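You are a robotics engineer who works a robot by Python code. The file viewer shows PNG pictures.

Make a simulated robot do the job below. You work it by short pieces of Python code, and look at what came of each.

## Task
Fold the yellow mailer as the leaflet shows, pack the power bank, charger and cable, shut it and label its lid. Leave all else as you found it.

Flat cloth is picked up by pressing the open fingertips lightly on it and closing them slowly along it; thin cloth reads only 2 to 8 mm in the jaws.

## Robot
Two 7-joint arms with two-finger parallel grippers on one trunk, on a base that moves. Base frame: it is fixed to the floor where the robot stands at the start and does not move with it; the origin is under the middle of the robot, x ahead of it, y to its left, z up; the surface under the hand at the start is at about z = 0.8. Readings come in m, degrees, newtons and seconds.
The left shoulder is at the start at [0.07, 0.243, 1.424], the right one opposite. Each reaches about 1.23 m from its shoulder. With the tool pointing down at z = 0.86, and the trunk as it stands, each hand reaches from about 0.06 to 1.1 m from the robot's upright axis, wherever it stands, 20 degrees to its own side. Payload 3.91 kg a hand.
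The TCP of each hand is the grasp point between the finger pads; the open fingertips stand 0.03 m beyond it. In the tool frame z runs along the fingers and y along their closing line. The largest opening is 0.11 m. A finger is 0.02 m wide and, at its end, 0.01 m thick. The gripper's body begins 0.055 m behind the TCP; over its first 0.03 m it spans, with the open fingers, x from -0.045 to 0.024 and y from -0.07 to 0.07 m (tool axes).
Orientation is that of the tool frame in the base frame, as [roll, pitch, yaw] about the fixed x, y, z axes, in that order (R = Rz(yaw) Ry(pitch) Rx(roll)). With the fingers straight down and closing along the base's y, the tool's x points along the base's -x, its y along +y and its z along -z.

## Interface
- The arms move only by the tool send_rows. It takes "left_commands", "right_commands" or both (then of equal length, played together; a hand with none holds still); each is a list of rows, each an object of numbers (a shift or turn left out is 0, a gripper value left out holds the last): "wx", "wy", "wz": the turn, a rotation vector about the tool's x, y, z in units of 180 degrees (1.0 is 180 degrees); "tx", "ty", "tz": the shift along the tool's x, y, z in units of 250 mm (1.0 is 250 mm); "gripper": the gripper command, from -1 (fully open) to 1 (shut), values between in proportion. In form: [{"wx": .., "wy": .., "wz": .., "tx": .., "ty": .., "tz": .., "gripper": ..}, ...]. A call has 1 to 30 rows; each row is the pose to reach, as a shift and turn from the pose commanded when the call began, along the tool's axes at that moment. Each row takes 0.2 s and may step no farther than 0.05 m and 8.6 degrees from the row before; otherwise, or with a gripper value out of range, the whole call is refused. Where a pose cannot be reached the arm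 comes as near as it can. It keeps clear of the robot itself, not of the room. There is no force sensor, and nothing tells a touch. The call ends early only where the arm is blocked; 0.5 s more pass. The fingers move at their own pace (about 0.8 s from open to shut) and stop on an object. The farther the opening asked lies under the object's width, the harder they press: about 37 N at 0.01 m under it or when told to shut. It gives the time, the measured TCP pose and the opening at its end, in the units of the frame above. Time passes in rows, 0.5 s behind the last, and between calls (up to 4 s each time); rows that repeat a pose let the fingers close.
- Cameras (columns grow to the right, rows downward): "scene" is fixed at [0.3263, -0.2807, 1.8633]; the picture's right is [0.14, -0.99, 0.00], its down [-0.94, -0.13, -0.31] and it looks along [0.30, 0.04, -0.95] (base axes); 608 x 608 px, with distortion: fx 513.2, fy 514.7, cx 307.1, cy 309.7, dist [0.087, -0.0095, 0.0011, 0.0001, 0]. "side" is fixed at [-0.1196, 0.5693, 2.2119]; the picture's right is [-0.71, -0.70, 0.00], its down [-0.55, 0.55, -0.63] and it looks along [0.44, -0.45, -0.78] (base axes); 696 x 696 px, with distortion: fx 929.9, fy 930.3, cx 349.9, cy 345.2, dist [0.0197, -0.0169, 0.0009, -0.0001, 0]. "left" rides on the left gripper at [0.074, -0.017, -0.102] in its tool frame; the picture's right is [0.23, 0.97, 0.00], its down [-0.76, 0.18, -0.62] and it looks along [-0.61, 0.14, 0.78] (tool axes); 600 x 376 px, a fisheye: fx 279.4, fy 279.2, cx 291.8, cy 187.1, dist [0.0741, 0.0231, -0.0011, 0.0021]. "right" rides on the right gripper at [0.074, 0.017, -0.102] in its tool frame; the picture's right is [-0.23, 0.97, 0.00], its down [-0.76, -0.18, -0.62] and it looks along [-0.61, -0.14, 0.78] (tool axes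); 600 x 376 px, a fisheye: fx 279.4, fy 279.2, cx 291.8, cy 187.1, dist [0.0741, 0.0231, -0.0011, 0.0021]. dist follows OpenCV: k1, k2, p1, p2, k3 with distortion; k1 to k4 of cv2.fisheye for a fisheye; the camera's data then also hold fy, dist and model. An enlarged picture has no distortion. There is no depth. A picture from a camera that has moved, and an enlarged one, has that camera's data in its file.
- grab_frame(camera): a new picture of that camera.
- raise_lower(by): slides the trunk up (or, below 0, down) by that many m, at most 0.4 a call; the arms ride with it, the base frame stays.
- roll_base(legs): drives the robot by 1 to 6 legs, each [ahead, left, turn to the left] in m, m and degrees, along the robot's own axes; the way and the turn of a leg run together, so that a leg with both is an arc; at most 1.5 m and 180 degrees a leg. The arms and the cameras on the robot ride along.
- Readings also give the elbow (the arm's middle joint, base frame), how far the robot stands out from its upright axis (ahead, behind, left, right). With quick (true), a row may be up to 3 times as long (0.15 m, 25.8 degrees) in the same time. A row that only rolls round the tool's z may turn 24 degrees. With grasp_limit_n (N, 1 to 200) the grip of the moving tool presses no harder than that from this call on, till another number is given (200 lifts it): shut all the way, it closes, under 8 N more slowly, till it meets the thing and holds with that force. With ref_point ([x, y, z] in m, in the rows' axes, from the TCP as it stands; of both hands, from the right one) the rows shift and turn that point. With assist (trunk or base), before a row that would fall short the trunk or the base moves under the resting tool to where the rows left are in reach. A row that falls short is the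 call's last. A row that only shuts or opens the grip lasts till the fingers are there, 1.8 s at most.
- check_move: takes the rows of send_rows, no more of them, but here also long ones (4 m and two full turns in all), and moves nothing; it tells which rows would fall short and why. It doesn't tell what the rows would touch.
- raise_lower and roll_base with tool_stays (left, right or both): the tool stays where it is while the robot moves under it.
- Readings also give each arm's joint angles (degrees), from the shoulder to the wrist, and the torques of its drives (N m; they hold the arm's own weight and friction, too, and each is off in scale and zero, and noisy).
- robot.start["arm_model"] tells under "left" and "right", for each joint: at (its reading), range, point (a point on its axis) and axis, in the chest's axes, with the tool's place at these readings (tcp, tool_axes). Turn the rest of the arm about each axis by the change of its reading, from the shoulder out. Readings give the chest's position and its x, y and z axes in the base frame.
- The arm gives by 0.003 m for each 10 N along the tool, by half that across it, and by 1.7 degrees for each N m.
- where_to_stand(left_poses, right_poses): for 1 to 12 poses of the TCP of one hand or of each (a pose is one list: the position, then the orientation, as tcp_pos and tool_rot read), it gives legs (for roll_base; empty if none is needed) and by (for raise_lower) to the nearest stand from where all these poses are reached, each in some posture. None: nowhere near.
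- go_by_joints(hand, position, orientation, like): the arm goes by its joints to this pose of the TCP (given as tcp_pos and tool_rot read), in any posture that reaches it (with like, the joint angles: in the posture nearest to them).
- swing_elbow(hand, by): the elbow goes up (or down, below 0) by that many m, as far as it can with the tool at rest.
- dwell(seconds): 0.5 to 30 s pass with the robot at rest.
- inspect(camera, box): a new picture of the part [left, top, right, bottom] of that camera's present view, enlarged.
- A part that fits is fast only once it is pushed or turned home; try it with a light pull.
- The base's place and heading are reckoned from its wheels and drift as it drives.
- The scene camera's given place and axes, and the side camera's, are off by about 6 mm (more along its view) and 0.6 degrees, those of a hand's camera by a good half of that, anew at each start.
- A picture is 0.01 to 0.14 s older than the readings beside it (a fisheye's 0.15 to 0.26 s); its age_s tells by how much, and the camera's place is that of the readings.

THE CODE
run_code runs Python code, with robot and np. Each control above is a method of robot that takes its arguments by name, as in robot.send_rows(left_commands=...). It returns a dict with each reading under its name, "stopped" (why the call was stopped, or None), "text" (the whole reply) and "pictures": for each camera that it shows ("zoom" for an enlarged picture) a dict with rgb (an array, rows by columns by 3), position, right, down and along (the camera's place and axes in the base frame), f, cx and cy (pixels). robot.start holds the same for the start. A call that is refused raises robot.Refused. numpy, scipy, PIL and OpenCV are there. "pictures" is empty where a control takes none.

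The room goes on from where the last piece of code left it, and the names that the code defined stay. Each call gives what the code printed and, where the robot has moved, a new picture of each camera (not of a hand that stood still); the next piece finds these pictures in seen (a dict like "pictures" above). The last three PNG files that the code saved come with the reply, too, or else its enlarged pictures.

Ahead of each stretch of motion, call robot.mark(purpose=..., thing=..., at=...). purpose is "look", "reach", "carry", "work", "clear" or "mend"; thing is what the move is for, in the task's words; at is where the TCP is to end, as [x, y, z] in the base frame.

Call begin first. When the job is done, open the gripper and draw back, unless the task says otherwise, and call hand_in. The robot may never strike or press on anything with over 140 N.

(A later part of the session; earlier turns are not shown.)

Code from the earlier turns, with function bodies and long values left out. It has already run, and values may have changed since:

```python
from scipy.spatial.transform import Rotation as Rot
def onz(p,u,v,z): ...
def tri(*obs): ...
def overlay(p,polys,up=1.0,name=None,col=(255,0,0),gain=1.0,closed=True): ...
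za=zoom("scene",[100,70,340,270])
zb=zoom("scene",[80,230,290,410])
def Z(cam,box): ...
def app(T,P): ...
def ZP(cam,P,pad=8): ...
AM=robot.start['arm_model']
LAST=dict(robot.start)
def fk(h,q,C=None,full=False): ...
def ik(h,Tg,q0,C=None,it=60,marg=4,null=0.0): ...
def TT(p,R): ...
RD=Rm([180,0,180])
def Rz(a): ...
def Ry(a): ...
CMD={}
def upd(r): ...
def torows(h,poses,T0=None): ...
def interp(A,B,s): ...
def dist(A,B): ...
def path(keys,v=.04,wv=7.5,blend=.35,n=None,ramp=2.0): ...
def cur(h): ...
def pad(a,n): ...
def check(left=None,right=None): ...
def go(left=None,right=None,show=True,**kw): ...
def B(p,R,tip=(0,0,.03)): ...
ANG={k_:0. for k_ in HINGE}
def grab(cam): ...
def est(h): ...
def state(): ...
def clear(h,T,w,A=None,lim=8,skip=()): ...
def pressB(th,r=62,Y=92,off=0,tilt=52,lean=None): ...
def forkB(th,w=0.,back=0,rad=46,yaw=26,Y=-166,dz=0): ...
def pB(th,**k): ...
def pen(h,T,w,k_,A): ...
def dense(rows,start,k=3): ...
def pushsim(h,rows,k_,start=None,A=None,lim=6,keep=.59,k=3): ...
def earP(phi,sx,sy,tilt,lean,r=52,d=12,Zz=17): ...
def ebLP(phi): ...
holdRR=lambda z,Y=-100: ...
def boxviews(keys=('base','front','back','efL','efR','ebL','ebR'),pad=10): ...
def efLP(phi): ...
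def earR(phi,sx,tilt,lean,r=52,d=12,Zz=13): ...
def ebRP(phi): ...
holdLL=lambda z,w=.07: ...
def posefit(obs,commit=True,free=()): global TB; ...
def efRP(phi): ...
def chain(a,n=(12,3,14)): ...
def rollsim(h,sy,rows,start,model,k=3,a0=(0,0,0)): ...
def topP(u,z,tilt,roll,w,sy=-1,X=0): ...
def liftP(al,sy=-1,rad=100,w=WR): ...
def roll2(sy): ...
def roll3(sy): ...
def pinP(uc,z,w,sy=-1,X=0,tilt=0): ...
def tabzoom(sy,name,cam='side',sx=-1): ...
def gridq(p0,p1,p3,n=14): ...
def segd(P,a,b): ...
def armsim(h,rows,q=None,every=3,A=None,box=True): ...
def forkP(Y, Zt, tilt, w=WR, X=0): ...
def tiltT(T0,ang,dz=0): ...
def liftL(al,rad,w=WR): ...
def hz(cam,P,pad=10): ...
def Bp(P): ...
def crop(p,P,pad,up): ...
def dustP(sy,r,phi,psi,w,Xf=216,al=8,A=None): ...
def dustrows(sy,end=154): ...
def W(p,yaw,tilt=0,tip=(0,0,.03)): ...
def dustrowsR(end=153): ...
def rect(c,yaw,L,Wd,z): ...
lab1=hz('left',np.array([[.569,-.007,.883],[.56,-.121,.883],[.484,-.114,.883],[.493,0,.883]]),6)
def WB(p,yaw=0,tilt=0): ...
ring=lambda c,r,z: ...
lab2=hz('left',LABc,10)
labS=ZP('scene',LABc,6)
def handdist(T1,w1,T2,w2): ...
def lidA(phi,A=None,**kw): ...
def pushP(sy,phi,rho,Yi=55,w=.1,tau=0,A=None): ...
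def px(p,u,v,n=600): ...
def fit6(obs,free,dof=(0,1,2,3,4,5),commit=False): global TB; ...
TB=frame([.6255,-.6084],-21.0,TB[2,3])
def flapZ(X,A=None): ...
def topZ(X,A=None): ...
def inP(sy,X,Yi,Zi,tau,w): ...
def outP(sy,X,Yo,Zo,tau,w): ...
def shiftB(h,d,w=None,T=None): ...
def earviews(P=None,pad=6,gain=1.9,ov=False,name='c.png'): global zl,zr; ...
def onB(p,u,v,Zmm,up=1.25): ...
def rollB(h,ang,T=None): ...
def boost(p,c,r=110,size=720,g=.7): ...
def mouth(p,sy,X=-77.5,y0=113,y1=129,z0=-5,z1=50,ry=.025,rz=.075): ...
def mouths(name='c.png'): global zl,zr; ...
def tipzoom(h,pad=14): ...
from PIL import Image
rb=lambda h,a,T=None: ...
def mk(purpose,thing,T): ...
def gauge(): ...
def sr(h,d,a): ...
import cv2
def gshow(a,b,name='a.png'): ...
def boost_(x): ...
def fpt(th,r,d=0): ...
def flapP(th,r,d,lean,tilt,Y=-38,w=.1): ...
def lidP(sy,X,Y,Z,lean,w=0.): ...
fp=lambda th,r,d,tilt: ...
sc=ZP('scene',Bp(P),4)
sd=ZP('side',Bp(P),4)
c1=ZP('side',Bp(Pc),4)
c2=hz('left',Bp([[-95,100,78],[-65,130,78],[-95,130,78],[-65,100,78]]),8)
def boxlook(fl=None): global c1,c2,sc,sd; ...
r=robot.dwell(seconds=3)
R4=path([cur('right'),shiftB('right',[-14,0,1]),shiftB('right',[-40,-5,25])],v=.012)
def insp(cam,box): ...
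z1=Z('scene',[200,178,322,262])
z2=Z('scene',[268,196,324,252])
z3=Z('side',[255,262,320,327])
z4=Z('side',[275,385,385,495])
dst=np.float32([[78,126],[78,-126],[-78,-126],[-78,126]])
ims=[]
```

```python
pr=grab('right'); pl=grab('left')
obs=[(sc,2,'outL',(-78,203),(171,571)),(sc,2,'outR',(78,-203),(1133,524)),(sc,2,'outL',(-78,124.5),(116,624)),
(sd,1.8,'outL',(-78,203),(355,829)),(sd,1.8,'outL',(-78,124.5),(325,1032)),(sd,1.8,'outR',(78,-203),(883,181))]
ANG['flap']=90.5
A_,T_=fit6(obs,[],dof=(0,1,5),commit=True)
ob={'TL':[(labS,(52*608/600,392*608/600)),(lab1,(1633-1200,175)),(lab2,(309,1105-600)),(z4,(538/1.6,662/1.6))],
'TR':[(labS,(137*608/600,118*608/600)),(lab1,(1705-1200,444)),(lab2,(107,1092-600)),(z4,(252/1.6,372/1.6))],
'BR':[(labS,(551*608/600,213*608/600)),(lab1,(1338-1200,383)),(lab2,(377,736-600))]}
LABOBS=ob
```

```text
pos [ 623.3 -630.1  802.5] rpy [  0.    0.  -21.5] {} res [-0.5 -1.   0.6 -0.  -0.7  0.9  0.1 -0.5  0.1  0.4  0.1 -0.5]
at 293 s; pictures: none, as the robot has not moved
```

```python
LC={}
for k,v in LABOBS.items():
    X,res=tri(*[(p,u,w_) for p,(u,w_) in v]); LC[k]=X; print(k,np.round(X*1000,1),res)
zlab=np.mean([X[2] for X in LC.values()])
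print('BL',np.round(onz(labS,475*608/600,490*608/600,zlab)*1000,1))
for k,(u,v) in {'barF':(374,514),'barB':(476,152)}.items(): print(k,np.round(onz(labS,u*608/600,v*608/600,zlab-.001)*1000,1))
e=(LC['TR']-LC['BR']); print('len',np.linalg.norm(e),'yaw',np.degrees(np.arctan2(e[1],e[0])),'w',np.linalg.norm(LC['TR']-LC['TL']))
YL=float(np.degrees(np.arctan2(e[1],e[0])))
def RLab(yaw,pitch=0):
    "right hand level, fingers along yaw, closing vertically, camera on its left; pitch>0 tips down"
    return Rz(yaw)@Ry(pitch)@np.array([[0,0,1],[1,0,0],[0,1,0]],float)
print(RLab(90))
ul=np.array([np.cos(np.radians(YL)),np.sin(np.radians(YL)),0]); vl=np.array([-ul[1],ul[0],0])
LB0=LC['BR']+vl*.0382; LB0[2]=zlab
def tipT(p,R): return TT(np.array(p)-R@[0,0,.03],R)
labP=lambda s,dz=0,w=.024:(tipT(LB0+ul*s/1000+[0,0,dz/1000],RLab(YL)),w)
print('pick',np.round(labP(14)[0][:3,3],3))
Rmid=Rot.from_matrix(np.array([CMD['right'][:3,:3],RLab(YL)])); print('turn',np.degrees((Rmid[1]*Rmid[0].inv()).magnitude()))
KR=[cur('right'),(tipT([0.455,-0.44,0.93],interp(CMD['right'],labP(0)[0],.55)[:3,:3]),.06),labP(-90,8,.03),labP(-35,0,.026)]
R5=path(KR,v=.04,wv=7.5); print(len(R5))
qR=armsim('right',R5+[labP(14)],every=2)
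print([clear('right',T,w,lim=25) for T,w in R5])
YB=float(np.degrees(np.arctan2(TB[1,0],TB[0,0])))
plP=lambda X,Y,Z,pitch,w=0.:(B([X,Y,Z],RLab(0,pitch)),w)
KC=[labP(14,0,0),labP(-10,20,0),(tipT([0.53,-0.33,0.94],RLab(40)),0.),plP(-70,10,125,3),plP(-43,-19.5,100,7)]
R6=path(KC,v=.04,wv=7.5); print(len(R6))
q2=armsim('right',R6+[plP(-43,-19.5,90,7)],q=qR,every=2)
```

```text
TL [493.3   0.8 882.3] [0.0011, 0.0006, 0.0008, 0.0001]
TR [568.8  -6.1 882.1] [0.0009, 0.0006, 0.0009, 0.0002]
BR [ 558.7 -118.8  881.1] [0.0012, 0.0003, 0.0011]
BL [ 483.1 -113.5  881.8]
barF [473.5 -88.7 880.8]
barB [572.6 -97.4 880.8]
len 0.11323020932796833 yaw 84.85011023875026 w 0.0758257569220845
[[-1.  0.  0.]
 [ 0.  0.  1.]
 [ 0.  1.  0.]]
pick [ 0.519 -0.131  0.882]
turn 93.41952972352023
17
0 [32, 50, -80, 133, -150, 89, -77] e0.000 elb [ 0.33 -1.13  1.11] minz 49 {}
2 [30, 50, -78, 135, -150, 79, -77] e0.000 elb [ 0.32 -1.12  1.11] minz 56 {}
4 [29, 49, -77, 136, -151, 67, -78] e0.000 elb [ 0.32 -1.12  1.09] minz 68 {}
6 [27, 47, -76, 135, -152, 54, -80] e0.000 elb [ 0.31 -1.1   1.07] minz 83 {}
8 [25, 42, -76, 131, -151, 40, -83] e0.000 elb [ 0.32 -1.07  1.05] minz 88 {}
10 [26, 36, -79, 122, -148, 24, -88] e0.000 elb [ 0.34 -1.02  1.02] minz 80 {}
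12 [31, 29, -85, 111, -143, 5, -93] e0.000 elb [ 0.38 -0.96  1.01] minz 62 {}
14 [36, 21, -92, 100, -142, -10, -92] e0.000 elb [ 0.43 -0.89  1.01] minz 35 {'box': 42}
16 [36, 17, -92, 96, -142, -10, -92] e0.000 elb [ 0.44 -0.85  1.  ] minz 30 {'disp': 29, 'box': 44}
17 [36, 12, -91, 92, -142, -9, -92] e0.000 elb [ 0.44 -0.81  0.99] minz 30 {'disp': 9, 'box': 50}
[[], [], [], [], [], [], [], [], [], [], [], [], [], [], [], [], []]
18
0 [36, 13, -91, 93, -142, -8, -92] e0.000 elb [ 0.44 -0.81  0.99] minz 36 {'disp': 22}
2 [20, 17, -75, 103, -145, 1, -101] e0.000 elb [ 0.32 -0.86  0.93] minz 58 {'disp': 45}
4 [0, 15, -56, 110, -154, 8, -107] e0.000 elb [ 0.15 -0.85  0.9 ] minz 71 {}
6 [-16, 10, -42, 116, -163, 9, -111] e0.000 elb [ 0.01 -0.8   0.9 ] minz 81 {}
8 [-27, 1, -31, 119, -163, 7, -120] e0.000 elb [-0.09 -0.72  0.93] minz 85 {}
10 [-35, -9, -23, 121, -163, 2, -127] e0.000 elb [-0.15 -0.63  0.97] minz 85 {}
12 [-39, -19, -16, 121, -163, -3, -132] e0.000 elb [-0.16 -0.54  1.01] minz 83 {}
13 [-39, -22, -13, 121, -163, -6, -132] e0.010 elb [-0.16 -0.52  1.01] minz 82 {}
14 [-39, -22, -10, 120, -163, -10, -130] e0.031 elb [-0.15 -0.52  1.01] minz 80 {}
15 [-37, -22, -7, 120, -163, -12, -128] e0.054 elb [-0.15 -0.53  1.01] minz 76 {}
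16 [-36, -22, -3, 119, -163, -9, -126] e0.057 elb [-0.14 -0.53  1.  ] minz 65 {}
17 [-35, -22, -2, 119, -163, -7, -125] e0.057 elb [-0.13 -0.53  0.99] minz 61 {}
18 [-35, -22, -2, 118, -163, -8, -125] e0.054 elb [-0.13 -0.53  0.99] minz 51 {}
at 293 s; pictures: none, as the robot has not moved
```

```python
full=R5+[labP(14)]+R6+[plP(-43,-19.5,90,7)]
t=check(right=full)
rng=np.random.default_rng(0); rg=np.array(AM['right']['range']); print(rg.tolist())
sol=[]
for i in range(60):
    q,e=ik('right',plP(-43,-19.5,90,7)[0],rng.uniform(rg[:,0]*.8,rg[:,1]*.8),it=100)
    if e<1e-3:
        _,pts,_=fk('right',q,None,True); sol.append((np.round(q).astype(int).tolist(),np.round(pts[3],2).tolist()))
for s in sorted(sol,key=lambda s:s[1][1])[:30]: print(s)
```

```text
check: right hand would fall short: row 18, 19, 20, 21, 22 (row 18: the arm would meet the other arm; short by 0.004 m and 1.0 degrees; another posture of the arm reaches the last pose; with assist the robot looks for a place from which the rows are in reach)
[[-66.0, 170.0], [-23.0, 147.0], [-147.0, 147.0], [2.0, 144.0], [-164.0, 164.0], [-115.0, 115.0], [-172.0, 172.0]]
([29, 38, -93, 119, -52, -108, -168], [0.34, -1.04, 1.03])
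([28, 38, -93, 119, -53, -108, -168], [0.34, -1.04, 1.03])
([33, 38, -98, 119, 130, 111, 15], [0.37, -1.04, 1.05])
([30, 38, -94, 119, -52, -109, -167], [0.35, -1.04, 1.04])
([33, 38, -98, 119, -50, -111, -165], [0.37, -1.04, 1.05])
([28, 38, -93, 119, -53, -108, -168], [0.34, -1.04, 1.03])
([32, 38, -97, 119, -51, -110, -166], [0.36, -1.04, 1.04])
([31, 38, -96, 119, 129, 110, 14], [0.36, -1.04, 1.04])
([12, 37, -75, 119, 119, 96, 4], [0.23, -1.03, 0.99])
([6, 35, -67, 119, 116, 91, 2], [0.19, -1.02, 0.97])
([-7, 29, -52, 119, 109, 78, -4], [0.09, -0.97, 0.94])
([-18, 18, -38, 119, 103, 63, -8], [-0.01, -0.88, 0.92])
([-28, 1, -22, 119, -86, -42, 168], [-0.1, -0.73, 0.93])
([-28, 1, -22, 119, -86, -43, 168], [-0.1, -0.73, 0.93])
([-28, 1, -22, 119, -86, -42, 168], [-0.1, -0.73, 0.93])
([-28, 1, -22, 119, -86, -42, 168], [-0.1, -0.73, 0.93])
([-28, 1, -22, 119, -86, -42, 168], [-0.1, -0.73, 0.93])
([-28, 1, -22, 119, -86, -42, 168], [-0.1, -0.73, 0.93])
([-28, 1, -22, 119, -86, -42, 168], [-0.1, -0.73, 0.93])
([-28, 1, -22, 119, -86, -42, 168], [-0.1, -0.73, 0.93])
([-28, 1, -22, 119, -86, -43, 168], [-0.1, -0.73, 0.93])
([-28, 1, -22, 119, -86, -42, 168], [-0.1, -0.73, 0.93])
([-28, 1, -22, 119, -86, -42, 168], [-0.1, -0.73, 0.93])
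([-29, -1, -21, 119, -87, -40, 168], [-0.1, -0.71, 0.93])
([-29, -2, -20, 119, 93, 39, -12], [-0.11, -0.7, 0.94])
([-32, -13, -13, 119, 87, 27, -12], [-0.12, -0.6, 0.96])
([-33, -14, -12, 119, -94, -25, 168], [-0.12, -0.59, 0.97])
([-33, -14, -12, 119, -94, -25, 168], [-0.12, -0.59, 0.97])
([-33, -14, -12, 119, -94, -25, 168], [-0.12, -0.59, 0.97])
([-33, -14, -12, 119, -94, -25, 168], [-0.12, -0.59, 0.97])
at 293 s; pictures: scene, side
```

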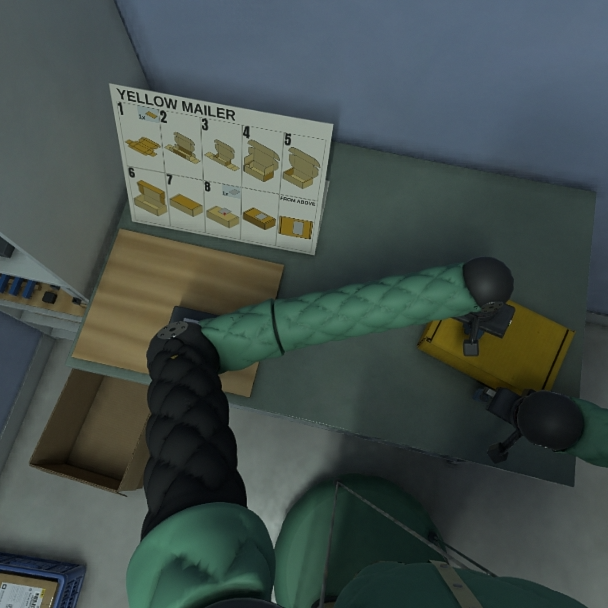

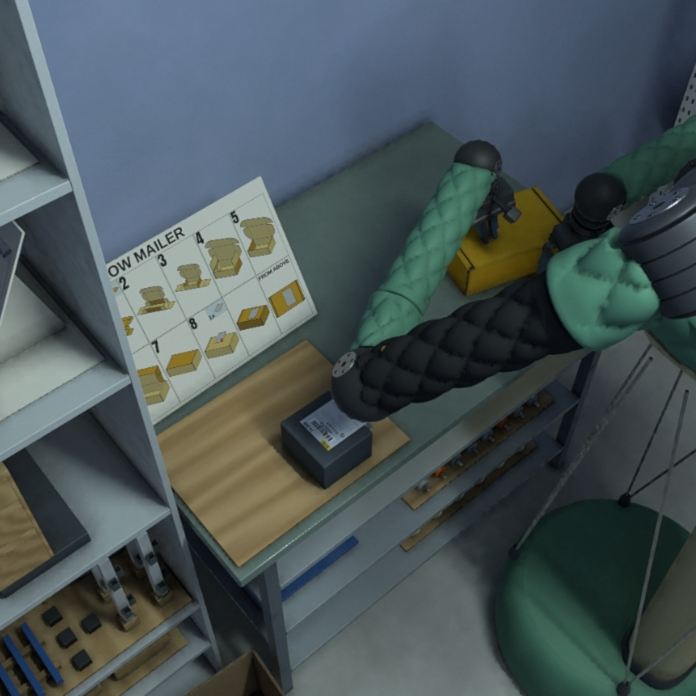

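```python
FL=Rz(180)
def RLb(yaw,pitch=0): return RLab(yaw,pitch)@FL
labP=lambda s,dz=0,w=.024:(tipT(LB0+ul*s/1000+[0,0,dz/1000],RLb(YL)),w)
plP=lambda X,Y,Z,pitch,w=0.:(B([X,Y,Z],RLb(0,pitch)),w)
Ra0=CMD['right'][:3,:3]; Ra1=RLab(YL)
def Rs(s,sr=None): return interp(TT(np.zeros(3),Ra0),TT(np.zeros(3),Ra1),s)[:3,:3]@Rz(180*(s if sr is None else sr))
p0=np.ravel(app(CMD['right'],[0,0,.03])); print(p0)
KR=[cur('right'),(tipT([0.43,-0.62,0.90],Rs(.15,.08)),.05),(tipT([0.43,-0.52,0.94],Rs(.4,.38)),.03),(tipT([0.47,-0.37,0.93],Rs(.72,.72)),.026),labP(-90,6,.026),labP(-40,0,.026)]
R5=path(KR,v=.04,wv=8); print(len(R5),max(dist(a[0],b[0])[1] for a,b in zip(R5[:-1],R5[1:])))
qR=armsim('right',R5+[labP(14)],every=2)
print([(i,c) for i,(T,w) in enumerate(R5) for c in [clear('right',T,w,lim=25)] if c])
KC=[labP(14,0,0),labP(-12,14,0),(tipT([0.53,-0.33,0.925],RLb(40)),0.),plP(-75,15,115,3),plP(-43,-19.5,100,7)]
R6=path(KC,v=.04,wv=7.5); print(len(R6))
q2=armsim('right',R6+[plP(-43,-19.5,90,7)],q=qR,every=2)
hov=lambda X,Z,w=.04,yaw=0,Y=-19.5:(B([X,Y,Z],Rz(yaw)@RD),w)
L5=path([cur('left'),shiftB('left',[0,0,25]),hov(45,190)],n=14)
qL=armsim('left',L5+[hov(45,77)],every=4)
print([handdist(*a,*b)[0] for a,b in zip(pad(L5,len(R5)),R5)])
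check(left=L5,right=R5+[labP(14)]+R6+[plP(-43,-19.5,90,7)])
```

```text
[ 0.4762 -0.6553  0.8505]
28 7.785607907510789
0 [31, 51, -79, 134, -150, 89, -75] e0.000 elb [ 0.33 -1.13  1.11] minz 52 {}
2 [27, 53, -76, 140, -151, 83, -66] e0.000 elb [ 0.3  -1.14  1.12] minz 80 {}
4 [23, 53, -71, 142, -149, 78, -54] e0.000 elb [ 0.28 -1.14  1.11] minz 97 {}
6 [20, 51, -67, 142, -148, 74, -42] e0.000 elb [ 0.26 -1.13  1.09] minz 107 {}
8 [16, 49, -63, 142, -148, 70, -31] e0.000 elb [ 0.24 -1.12  1.07] minz 117 {}
10 [12, 46, -59, 141, -146, 65, -20] e0.000 elb [ 0.23 -1.1   1.04] minz 124 {}
12 [9, 43, -56, 138, -143, 61, -12] e0.000 elb [ 0.21 -1.08  1.02] minz 128 {}
14 [6, 38, -53, 135, -138, 56, -5] e0.000 elb [ 0.19 -1.05  0.99] minz 122 {}
16 [3, 34, -50, 131, -134, 51, 1] e0.000 elb [ 0.17 -1.01  0.96] minz 115 {}
18 [0, 28, -48, 126, -129, 46, 7] e0.000 elb [ 0.16 -0.97  0.94] minz 106 {}
20 [0, 23, -48, 120, -120, 43, 10] e0.000 elb [ 0.15 -0.92  0.92] minz 91 {}
22 [0, 18, -48, 113, -109, 40, 10] e0.000 elb [ 0.15 -0.87  0.9 ] minz 66 {}
24 [0, 12, -47, 105, -96, 38, 8] e0.000 elb [ 0.15 -0.82  0.89] minz 45 {}
26 [1, 5, -48, 97, -91, 37, 7] e0.000 elb [ 0.16 -0.75  0.88] minz 31 {'disp': 43}
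28 [3, 0, -50, 92, -93, 36, 6] e0.000 elb [ 0.18 -0.7   0.89] minz 30 {'disp': 9}
[]
18
0 [2, 0, -49, 93, -94, 36, 7] e0.000 elb [ 0.18 -0.71  0.89] minz 34 {'disp': 24}
2 [-3, 5, -47, 102, -101, 28, 14] e0.000 elb [ 0.12 -0.75  0.88] minz 50 {'disp': 48}
4 [-12, 6, -42, 109, -113, 20, 20] e0.000 elb [ 0.04 -0.76  0.89] minz 60 {}
6 [-22, 2, -34, 115, -122, 14, 22] e0.000 elb [-0.05 -0.73  0.91] minz 68 {}
8 [-29, -3, -28, 118, -127, 8, 22] e0.000 elb [-0.11 -0.69  0.94] minz 71 {}
10 [-35, -9, -23, 119, -130, 1, 20] e0.000 elb [-0.15 -0.63  0.97] minz 72 {}
12 [-38, -16, -18, 120, -131, -6, 19] e0.000 elb [-0.16 -0.57  0.99] minz 71 {}
14 [-38, -22, -13, 120, -125, -14, 11] e0.000 elb [-0.15 -0.52  1.01] minz 70 {}
16 [-35, -22, -9, 120, -103, -18, -8] e0.000 elb [-0.13 -0.53  0.99] minz 63 {}
18 [-34, -21, -8, 119, -100, -18, -10] e0.000 elb [-0.12 -0.54  0.99] minz 51 {}
0 [39, 24, -69, 109, 54, -88, 51] e0.000 elb [ 0.46 -0.06  1.04] minz 74 {}
4 [42, 21, -69, 109, 55, -93, 55] e0.000 elb [ 0.49 -0.09  1.05] minz 116 {}
8 [47, 15, -71, 106, 54, -100, 58] e0.000 elb [ 0.52 -0.14  1.07] minz 154 {}
12 [51, 10, -72, 103, 54, -106, 60] e0.000 elb [ 0.55 -0.19  1.09] minz 190 {}
14 [47, 11, -76, 96, 48, -97, 56] e0.000 elb [ 0.53 -0.18  1.06] minz 79 {}
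[77, 85, 93, 92, 88, 85, 85, 88, 96, 106, 114, 120, 117, 109, 101, 99, 102, 110, 122, 137, 154, 167, 182, 199, 212, 234, 257, 264]
check: right hand would fall short: row 20, 24, 25, 26, 27, 28, 29, 30 (row 20: the arm would meet the other arm; short by 0.045 m and 252.0 degrees; another posture of the arm reaches the last pose; with assist the robot looks for a place from which the rows are in reach)
at 293 s; pictures: scene, side
```

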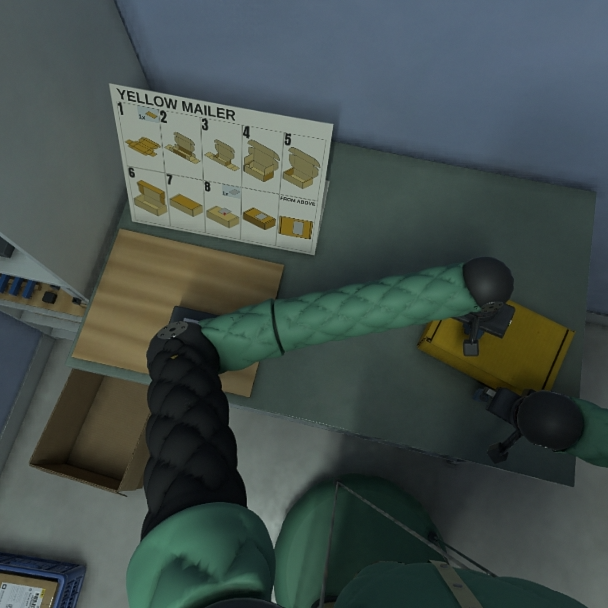

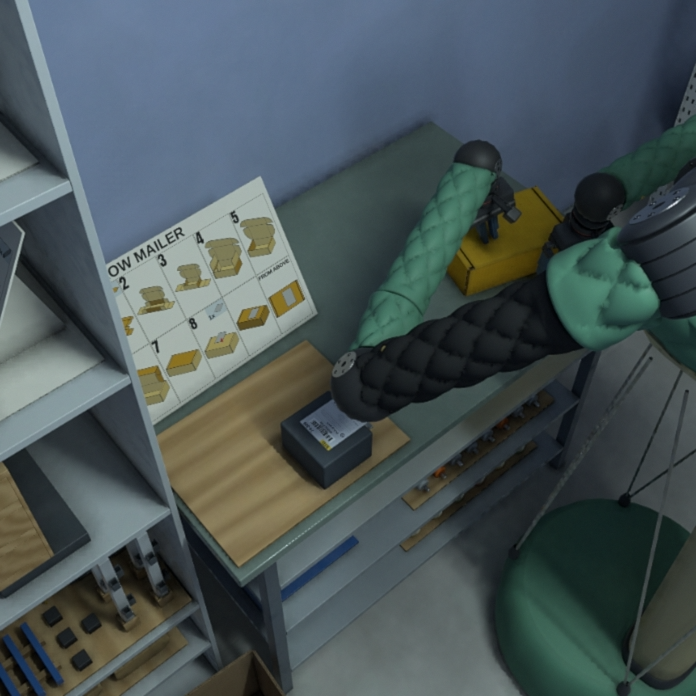

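```python
_torows0=globals().get('_torows0',torows)
def torows(h,a):
    rows=_torows0(h,a); prev=np.zeros(3)
    for r_ in rows:
        v=np.array([r_.get(k,0) for k in('wx','wy','wz')],float); n=np.linalg.norm(v)
        if n>1e-6:
            alt=v-2*v/n
            if np.linalg.norm(alt-prev)<np.linalg.norm(v-prev): v=alt
        r_.update(wx=float(v[0]),wy=float(v[1]),wz=float(v[2])); prev=v
    return rows
print([round(float(np.linalg.norm([r_['wx'],r_['wy'],r_['wz']])),2) for r_ in torows('right',R5+R6)])
check(left=L5,right=R5+[labP(14)])
check(left=L5,right=R5+[labP(14)]+R6+[plP(-43,-19.5,90,7)])
```

```text
[0.01, 0.04, 0.09, 0.13, 0.17, 0.21, 0.25, 0.3, 0.34, 0.38, 0.42, 0.46, 0.5, 0.54, 0.58, 0.62, 0.66, 0.7, 0.74, 0.77, 0.81, 0.84, 0.87, 0.9, 0.93, 0.97, 0.97, 0.97, 0.97, 0.98, 1.01, 1.04, 1.07, 1.09, 1.12, 1.15, 1.18, 1.21, 1.24, 1.26, 1.29, 1.32, 1.34, 1.37, 1.38, 1.38]
check: every row is in reach
check: every row is in reach
at 293 s; pictures: scene, side
```

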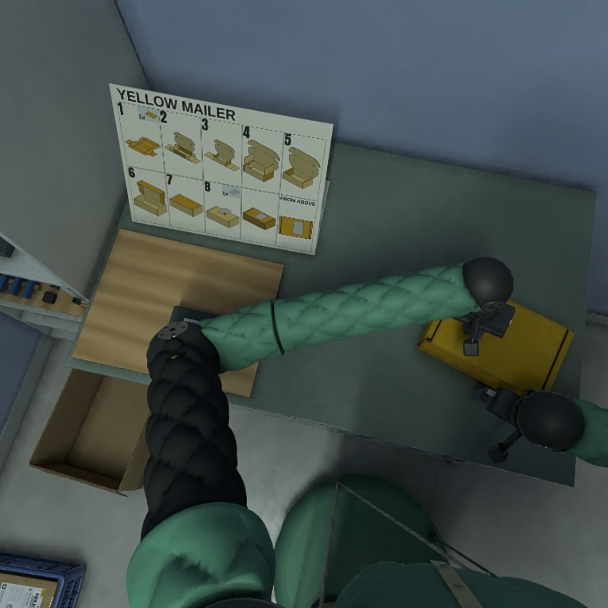

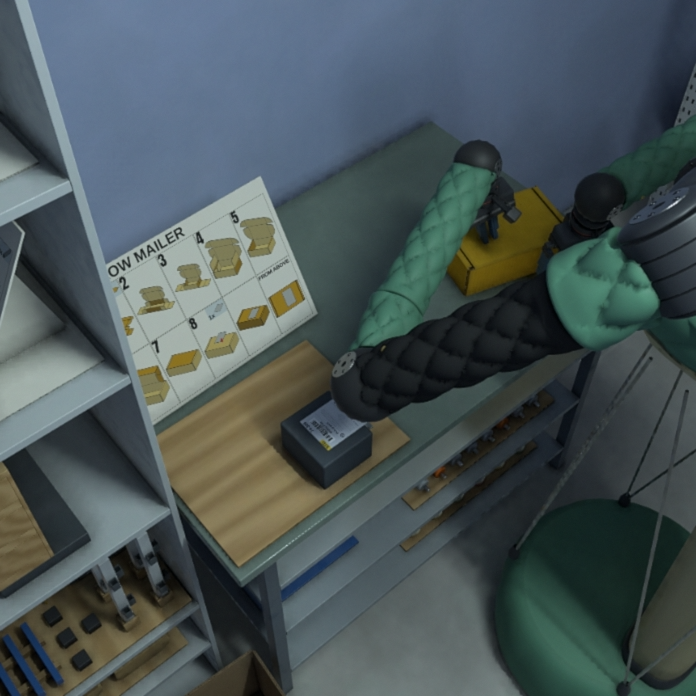

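```python
KR=[cur('right'),(tipT([0.438,-0.615,0.888],Rs(.15,.08)),.05),(tipT([0.44,-0.51,0.925],Rs(.4,.38)),.03),(tipT([0.475,-0.37,0.922],Rs(.72,.72)),.026),labP(-90,6,.026),labP(-30,0,.026)]
R5=path(KR,v=.04,wv=7.8); print(len(R5),[(i,c) for i,(T,w) in enumerate(R5) for c in [clear('right',T,w,lim=25)] if c])
L5=path([cur('left'),shiftB('left',[0,0,40]),hov(45,190)],n=14)
print(min(handdist(*a,*b)[0] for a,b in zip(pad(L5,len(R5)),R5)))
t=check(left=L5,right=R5)
if 'every' in t:
    mk('reach','label',labP(14))
    go(left=L5,right=R5)
```

```text
29 []
76
check: every row is in reach
left tipsB [[43.7, -39.6, 190.0], [43.9, 0.6, 189.8]] w 0.0402 dev [-1.3  0.2 -0.1] deg [-0.3 -0.2 -0.2] q [56, 12, -77, 105, 58, -102, 64] elb [ 0.58 -0.17  1.13]
right tipsB [[-273.9, 413.5, 91.1], [-273.8, 413.5, 64.5]] w 0.0266 dev [ 1.7  1.  -1.5] deg [-0.1 -0.1 -0.3] q [0, 2, -47, 96, -95, 38, 7] elb [ 0.15 -0.73  0.88]
at 300 s; pictures: scene, right, left, side
```

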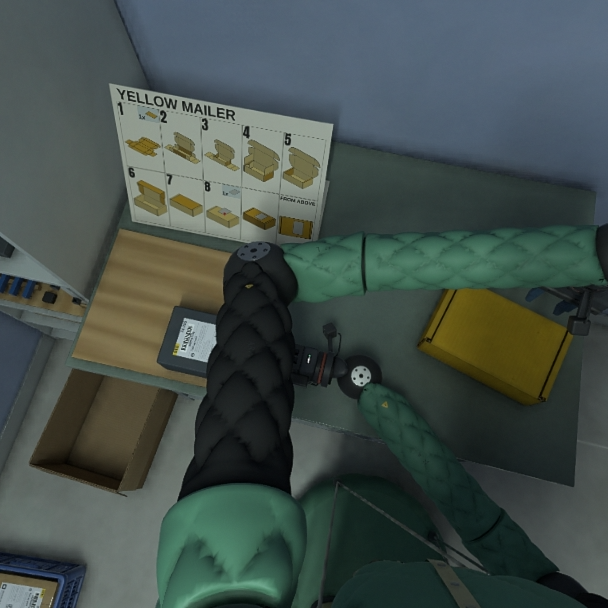

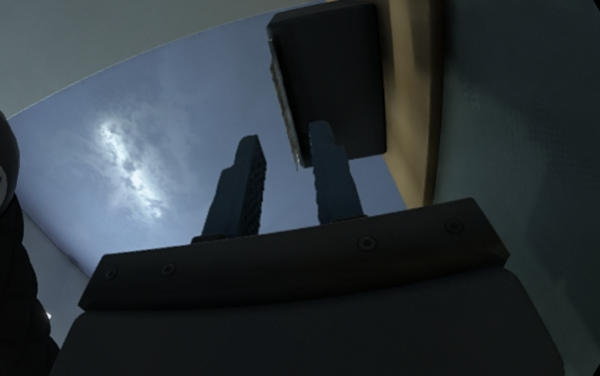

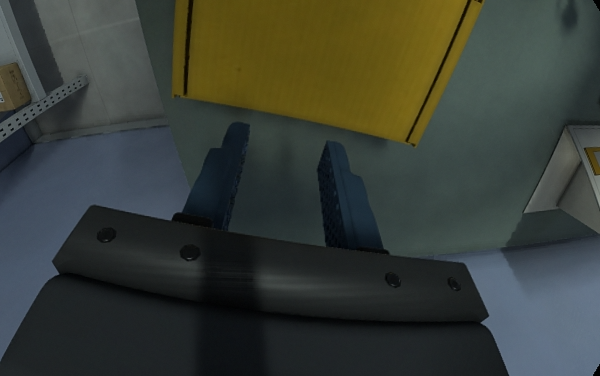

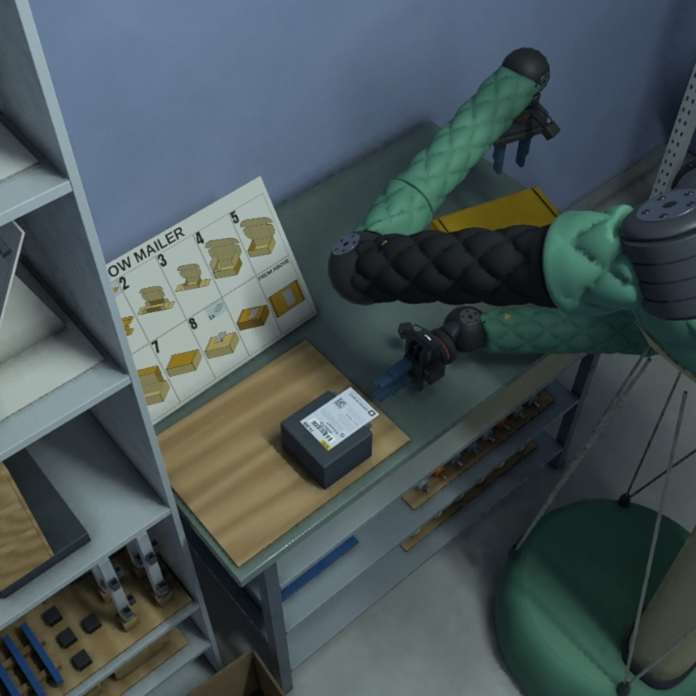

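```python
LP=np.array([LB0-vl*.038,LB0+vl*.038,LB0+vl*.038+ul*.114,LB0-vl*.038+ul*.114])
M=est('right'); w=LAST['right_gripper_width']
tips=[app(M,[[.01,s*w/2,.03],[-.01,s*w/2,.03],[-.01,s*w/2,0],[.01,s*w/2,0]]) for s in(1,-1)]
a=hz('right',np.vstack([LP[:2],tips[0],tips[1]]),14)
Image.fromarray(overlay(a,[],2,gain=3)).save('a.png')
Image.fromarray(overlay(a,[LP]+tips,2,gain=3)).save('b.png')
b=ZP('side',np.vstack([LP,tips[0],tips[1]]),10)
Image.fromarray(overlay(b,[LP]+tips,1.7,gain=1.6)).save('c.png')
labA,labB=a,b
```

```text
at 300 s; pictures: a.png, b.png, c.png
```

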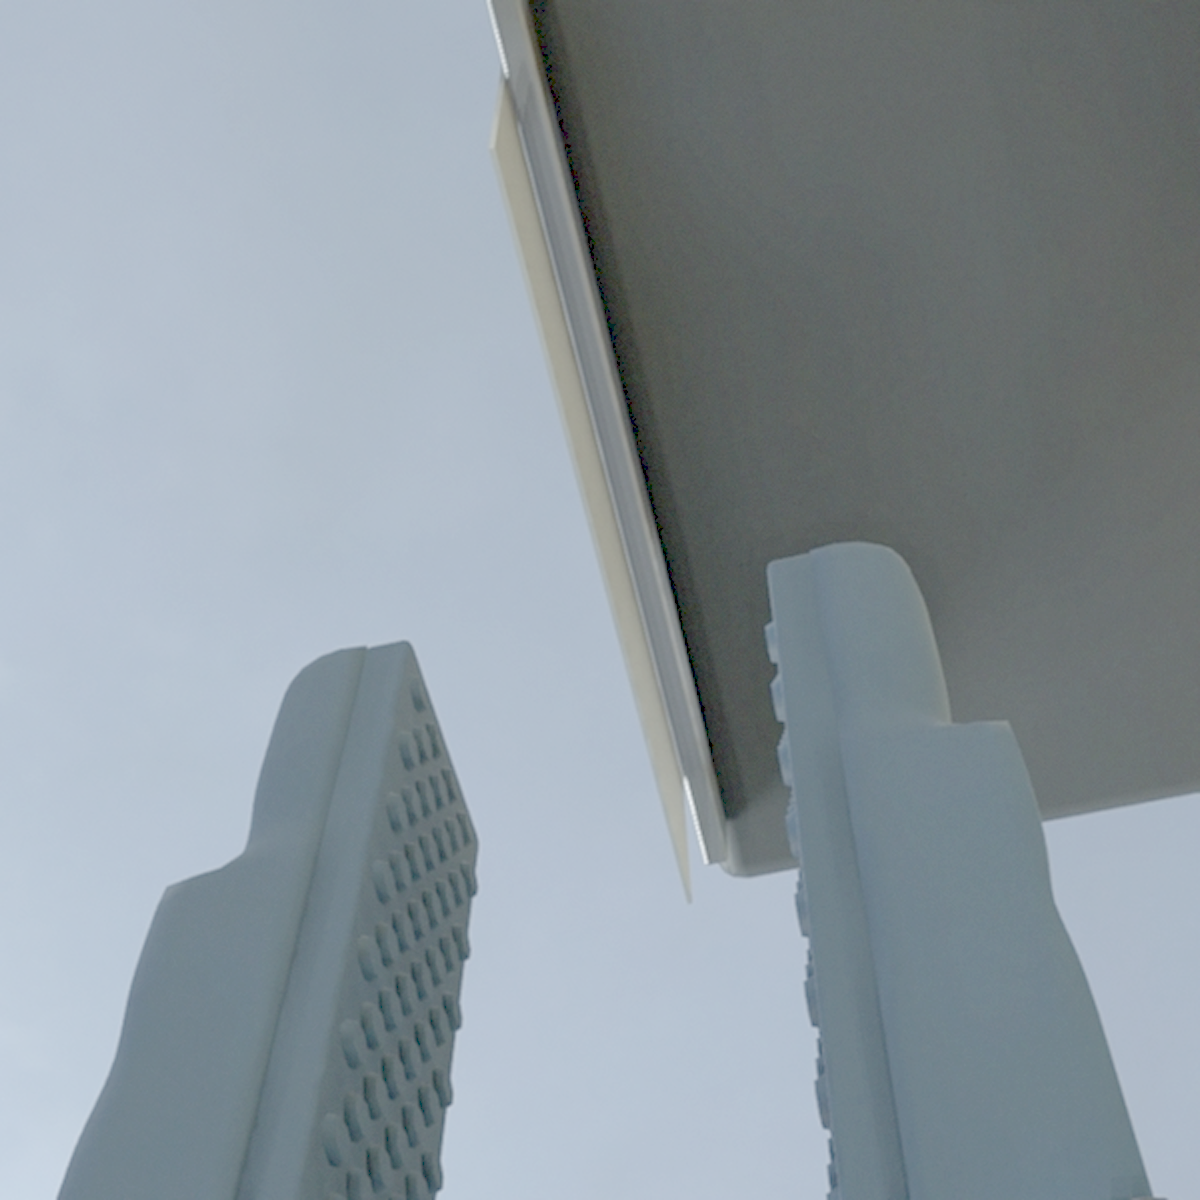

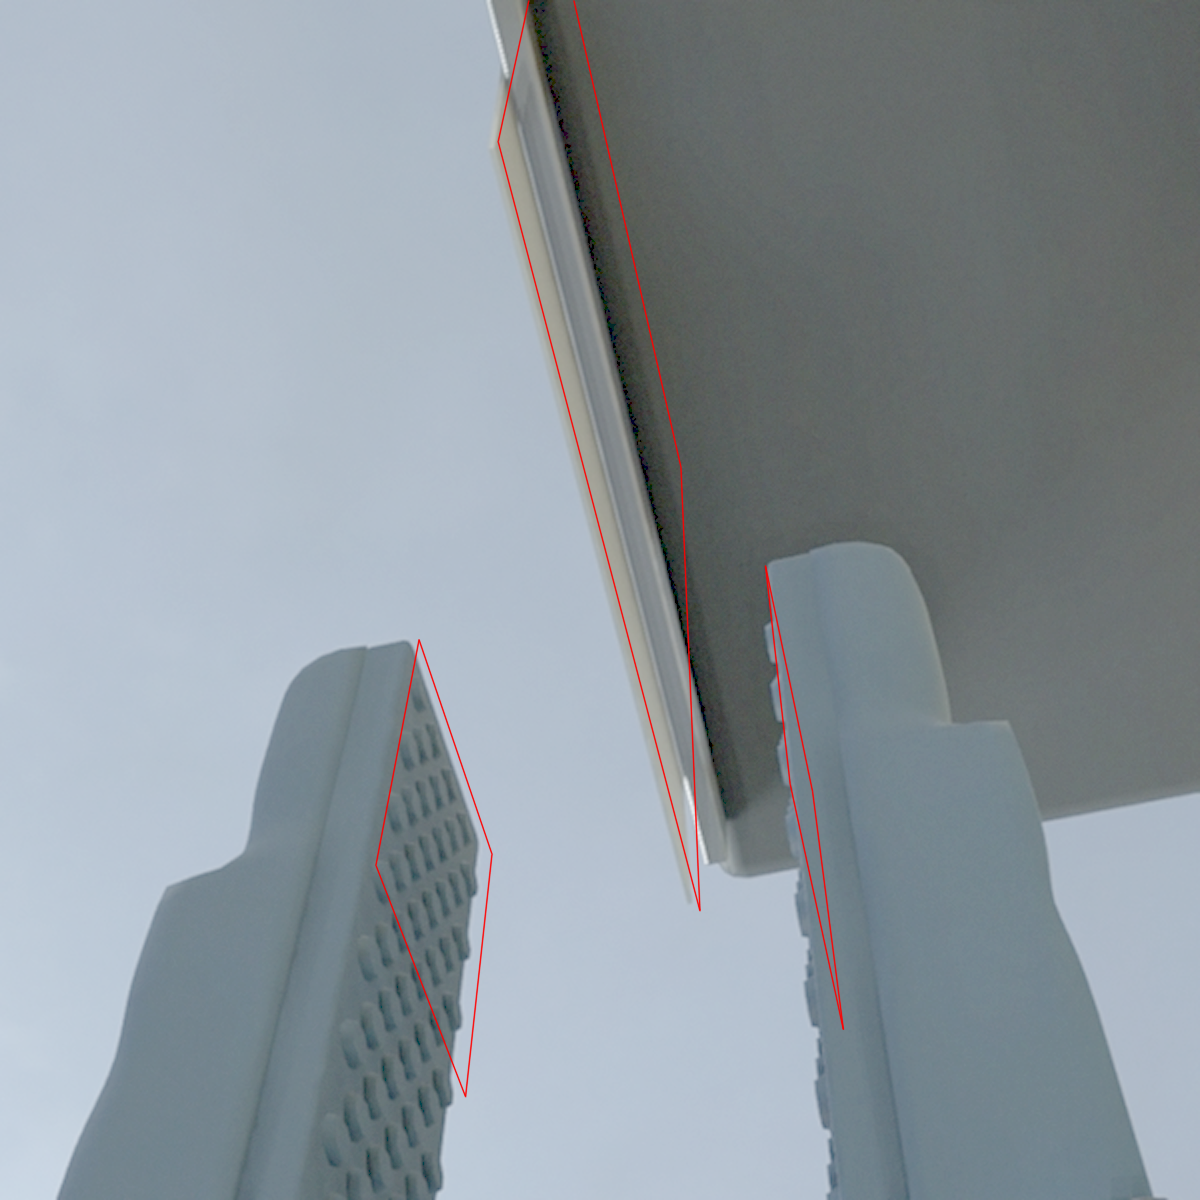

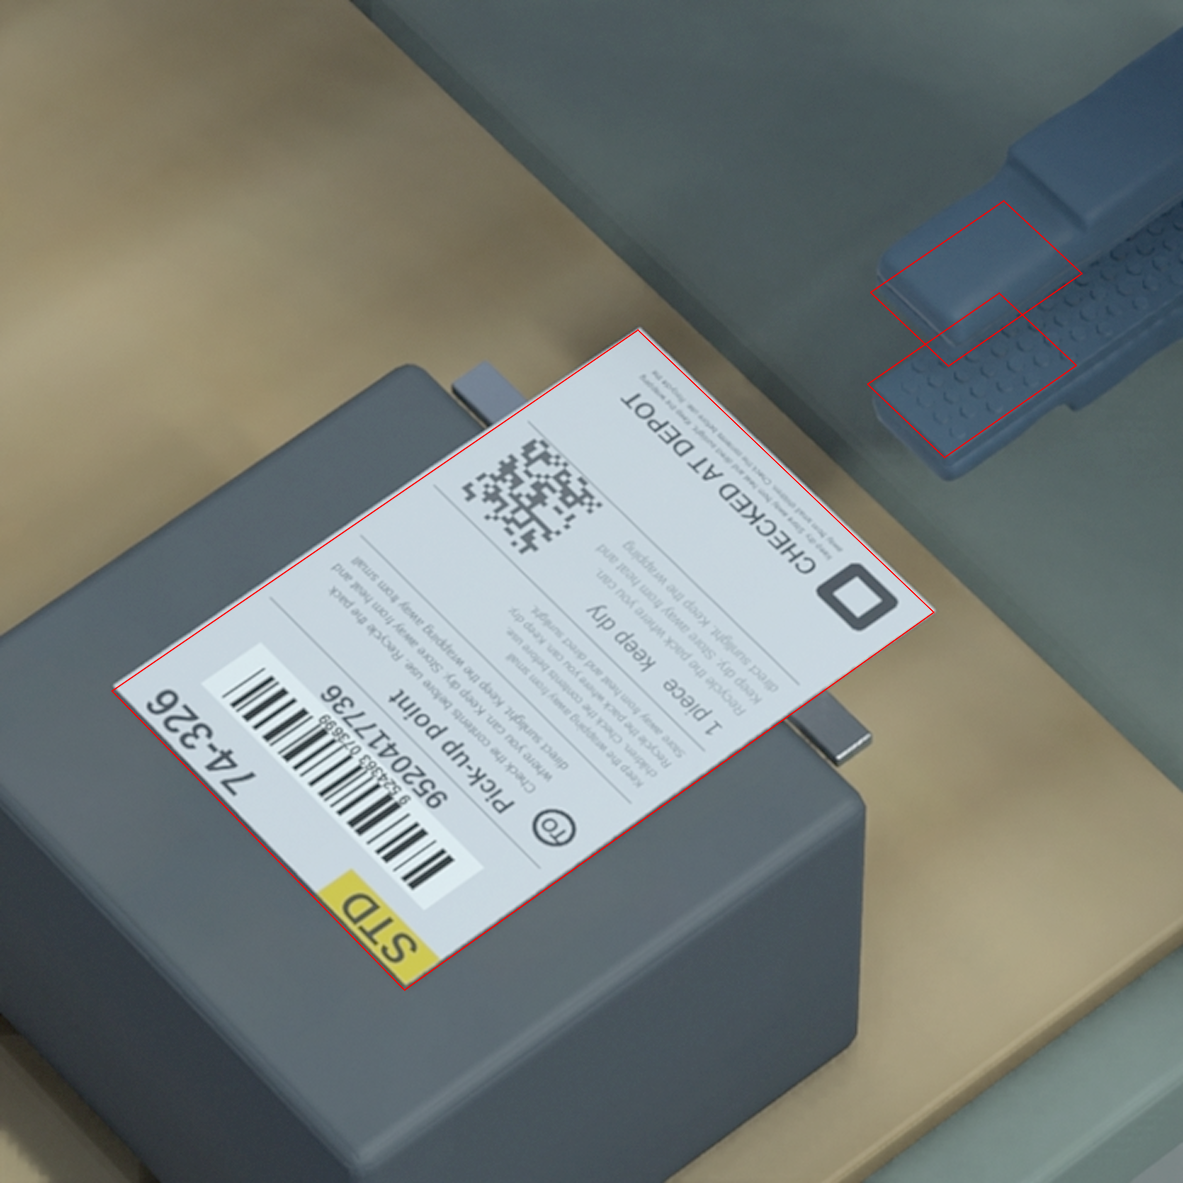

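```python
R5b=[labP(s,1.2,w) for s,w in((-24,.026),(-12,.022),(0,.016),(9,.012),(14,.012),(14,.012))]+[labP(14,1.2,0.)]
mk('reach','label',R5b[-1])
go(right=R5b,grasp_limit_n=25)
M=est('right'); w=LAST['right_gripper_width']
LPt=np.vstack([LP[:2],app(M,[[0,.02,0],[0,-.02,0]])])
a=hz('right',LPt,14); Image.fromarray(overlay(a,[],1.6,gain=3)).save('a.png')
b=ZP('side',np.vstack([LP,app(M,[[0,0,-.02]])]),10); Image.fromarray(overlay(b,[LP],1.5,gain=1.6)).save('c.png')
```

```text
left tipsB [[43.7, -39.7, 191.1], [43.8, 0.5, 190.9]] w 0.0402 dev [-1.3  0.1  1. ] deg [-0.3 -0.1 -0.1] q [56, 12, -77, 105, 58, -102, 64] elb [ 0.58 -0.18  1.13]
right tipsB [[-287.9, 455.8, 80.2], [-287.9, 455.8, 79.9]] w 0.0003 dev [ 0.   1.1 -0.6] deg [ 0.1  0.1 -0.3] q [1, -2, -48, 92, -96, 37, 7] elb [ 0.17 -0.7   0.89]
at 302 s; pictures: scene, right, side, a.png, c.png
```

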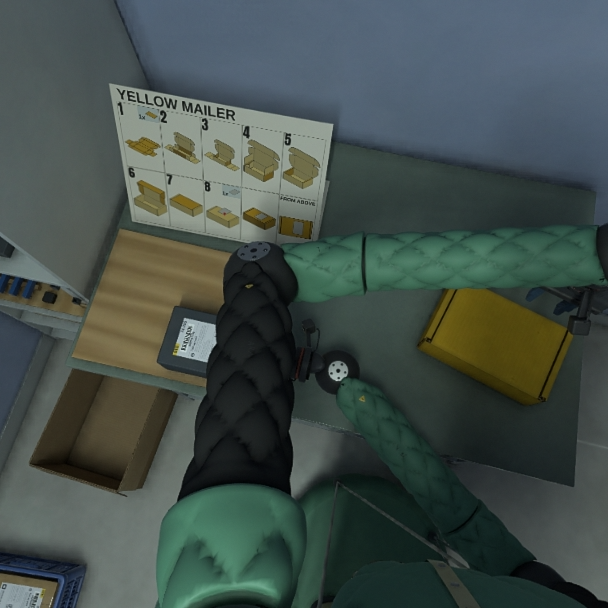

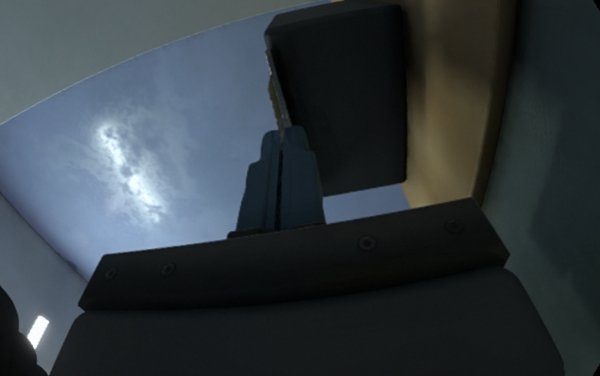

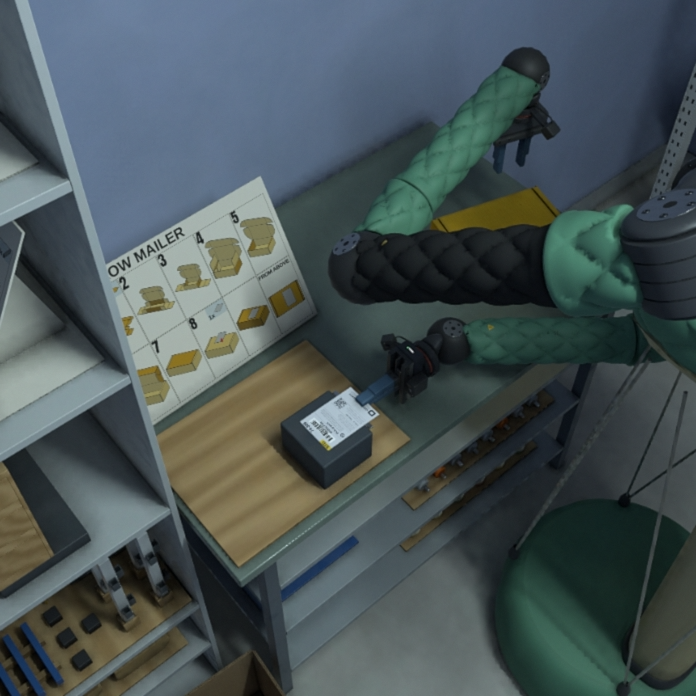

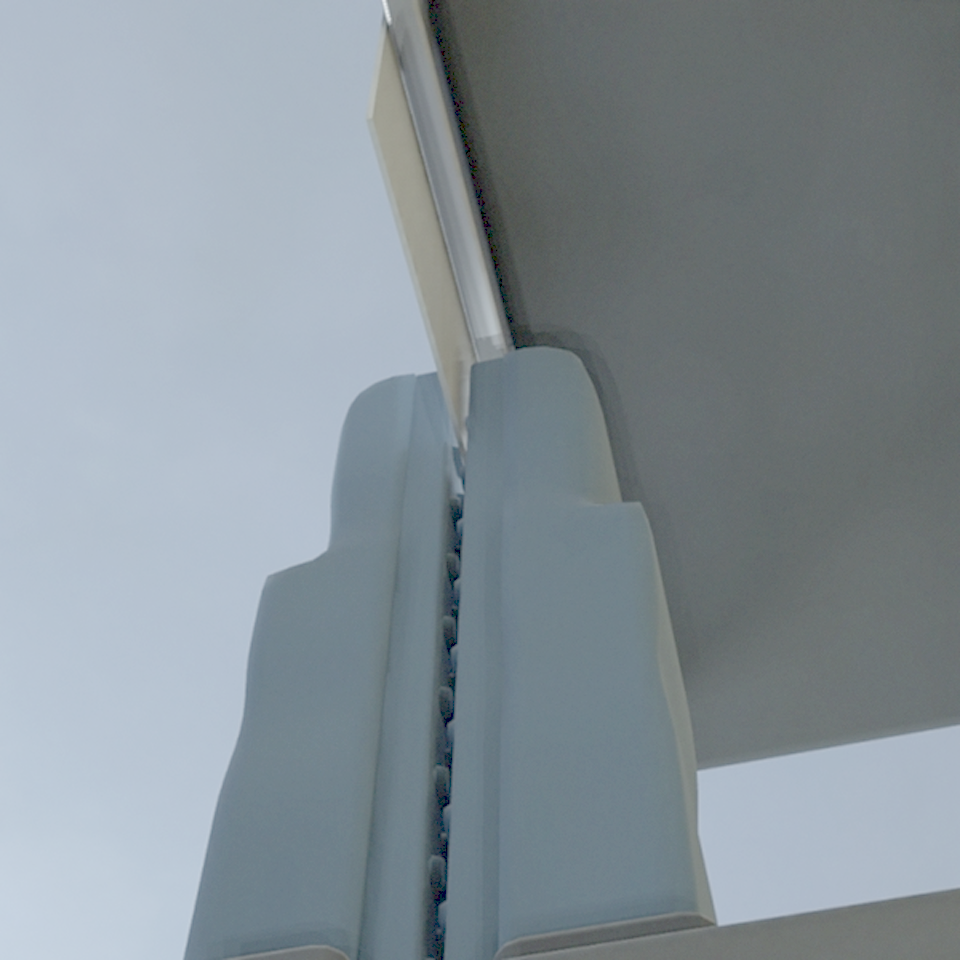

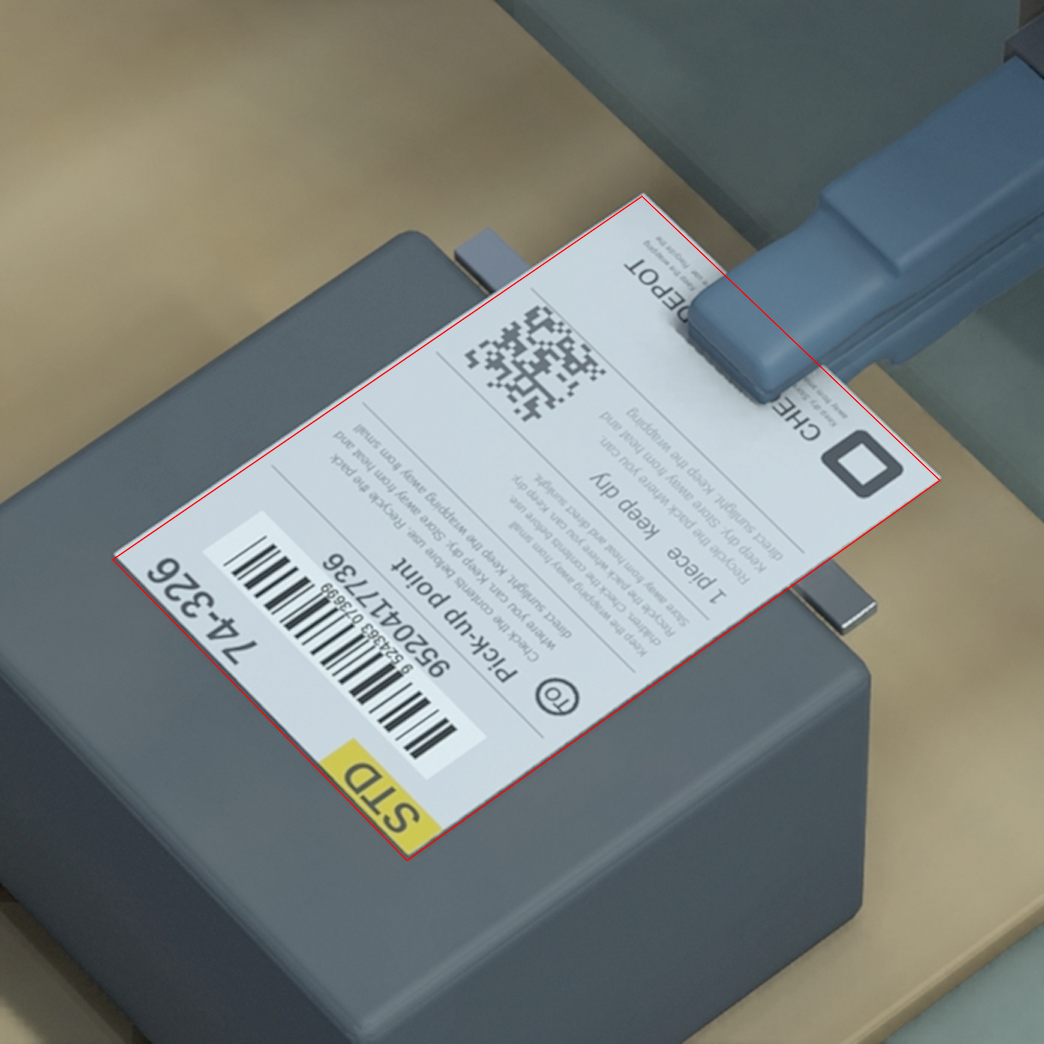

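```python
TPICK=est('right'); LPtool=app(np.linalg.inv(TPICK),LP); print(np.round(LPtool*1000,1))
R6a=[labP(s,z,0.) for s,z in((12,2),(7,4),(-2,7.5),(-14,12),(-26,16),(-32,18))]
mk('carry','label',R6a[-1])
go(right=R6a)
def lablook():
    global LW,za,zb
    M=est('right'); LW=app(M,LPtool)
    za=hz('right',np.vstack([LW,app(M,[[0,.02,0],[0,-.02,0]])]),14); Image.fromarray(overlay(za,[LW],1.6,gain=3)).save('a.png')
    zb=ZP('side',np.vstack([LW,app(M,[[0,0,-.02]])]),25); Image.fromarray(overlay(zb,[LW],1.5,gain=1.6)).save('c.png')
lablook()
```

```text
[[ 37.6   0.7  15.1]
 [-38.4   0.7  14.8]
 [-38.9   1.  128.8]
 [ 37.1   0.9 129.1]]
left tipsB [[44.0, -40.0, 190.9], [44.1, 0.2, 190.7]] w 0.0402 dev [-1.  -0.2  0.8] deg [-0.3 -0.1 -0.1] q [56, 12, -77, 105, 58, -102, 64] elb [ 0.58 -0.18  1.13]
right tipsB [[-274.5, 410.7, 95.0], [-274.5, 410.7, 94.7]] w 0.0003 dev [ 0.5  0.1 -2.3] deg [-0.3 -0.1 -0.2] q [0, 3, -47, 98, -97, 38, 10] elb [ 0.15 -0.74  0.89]
at 304 s; pictures: scene, right, side, a.png, c.png
```

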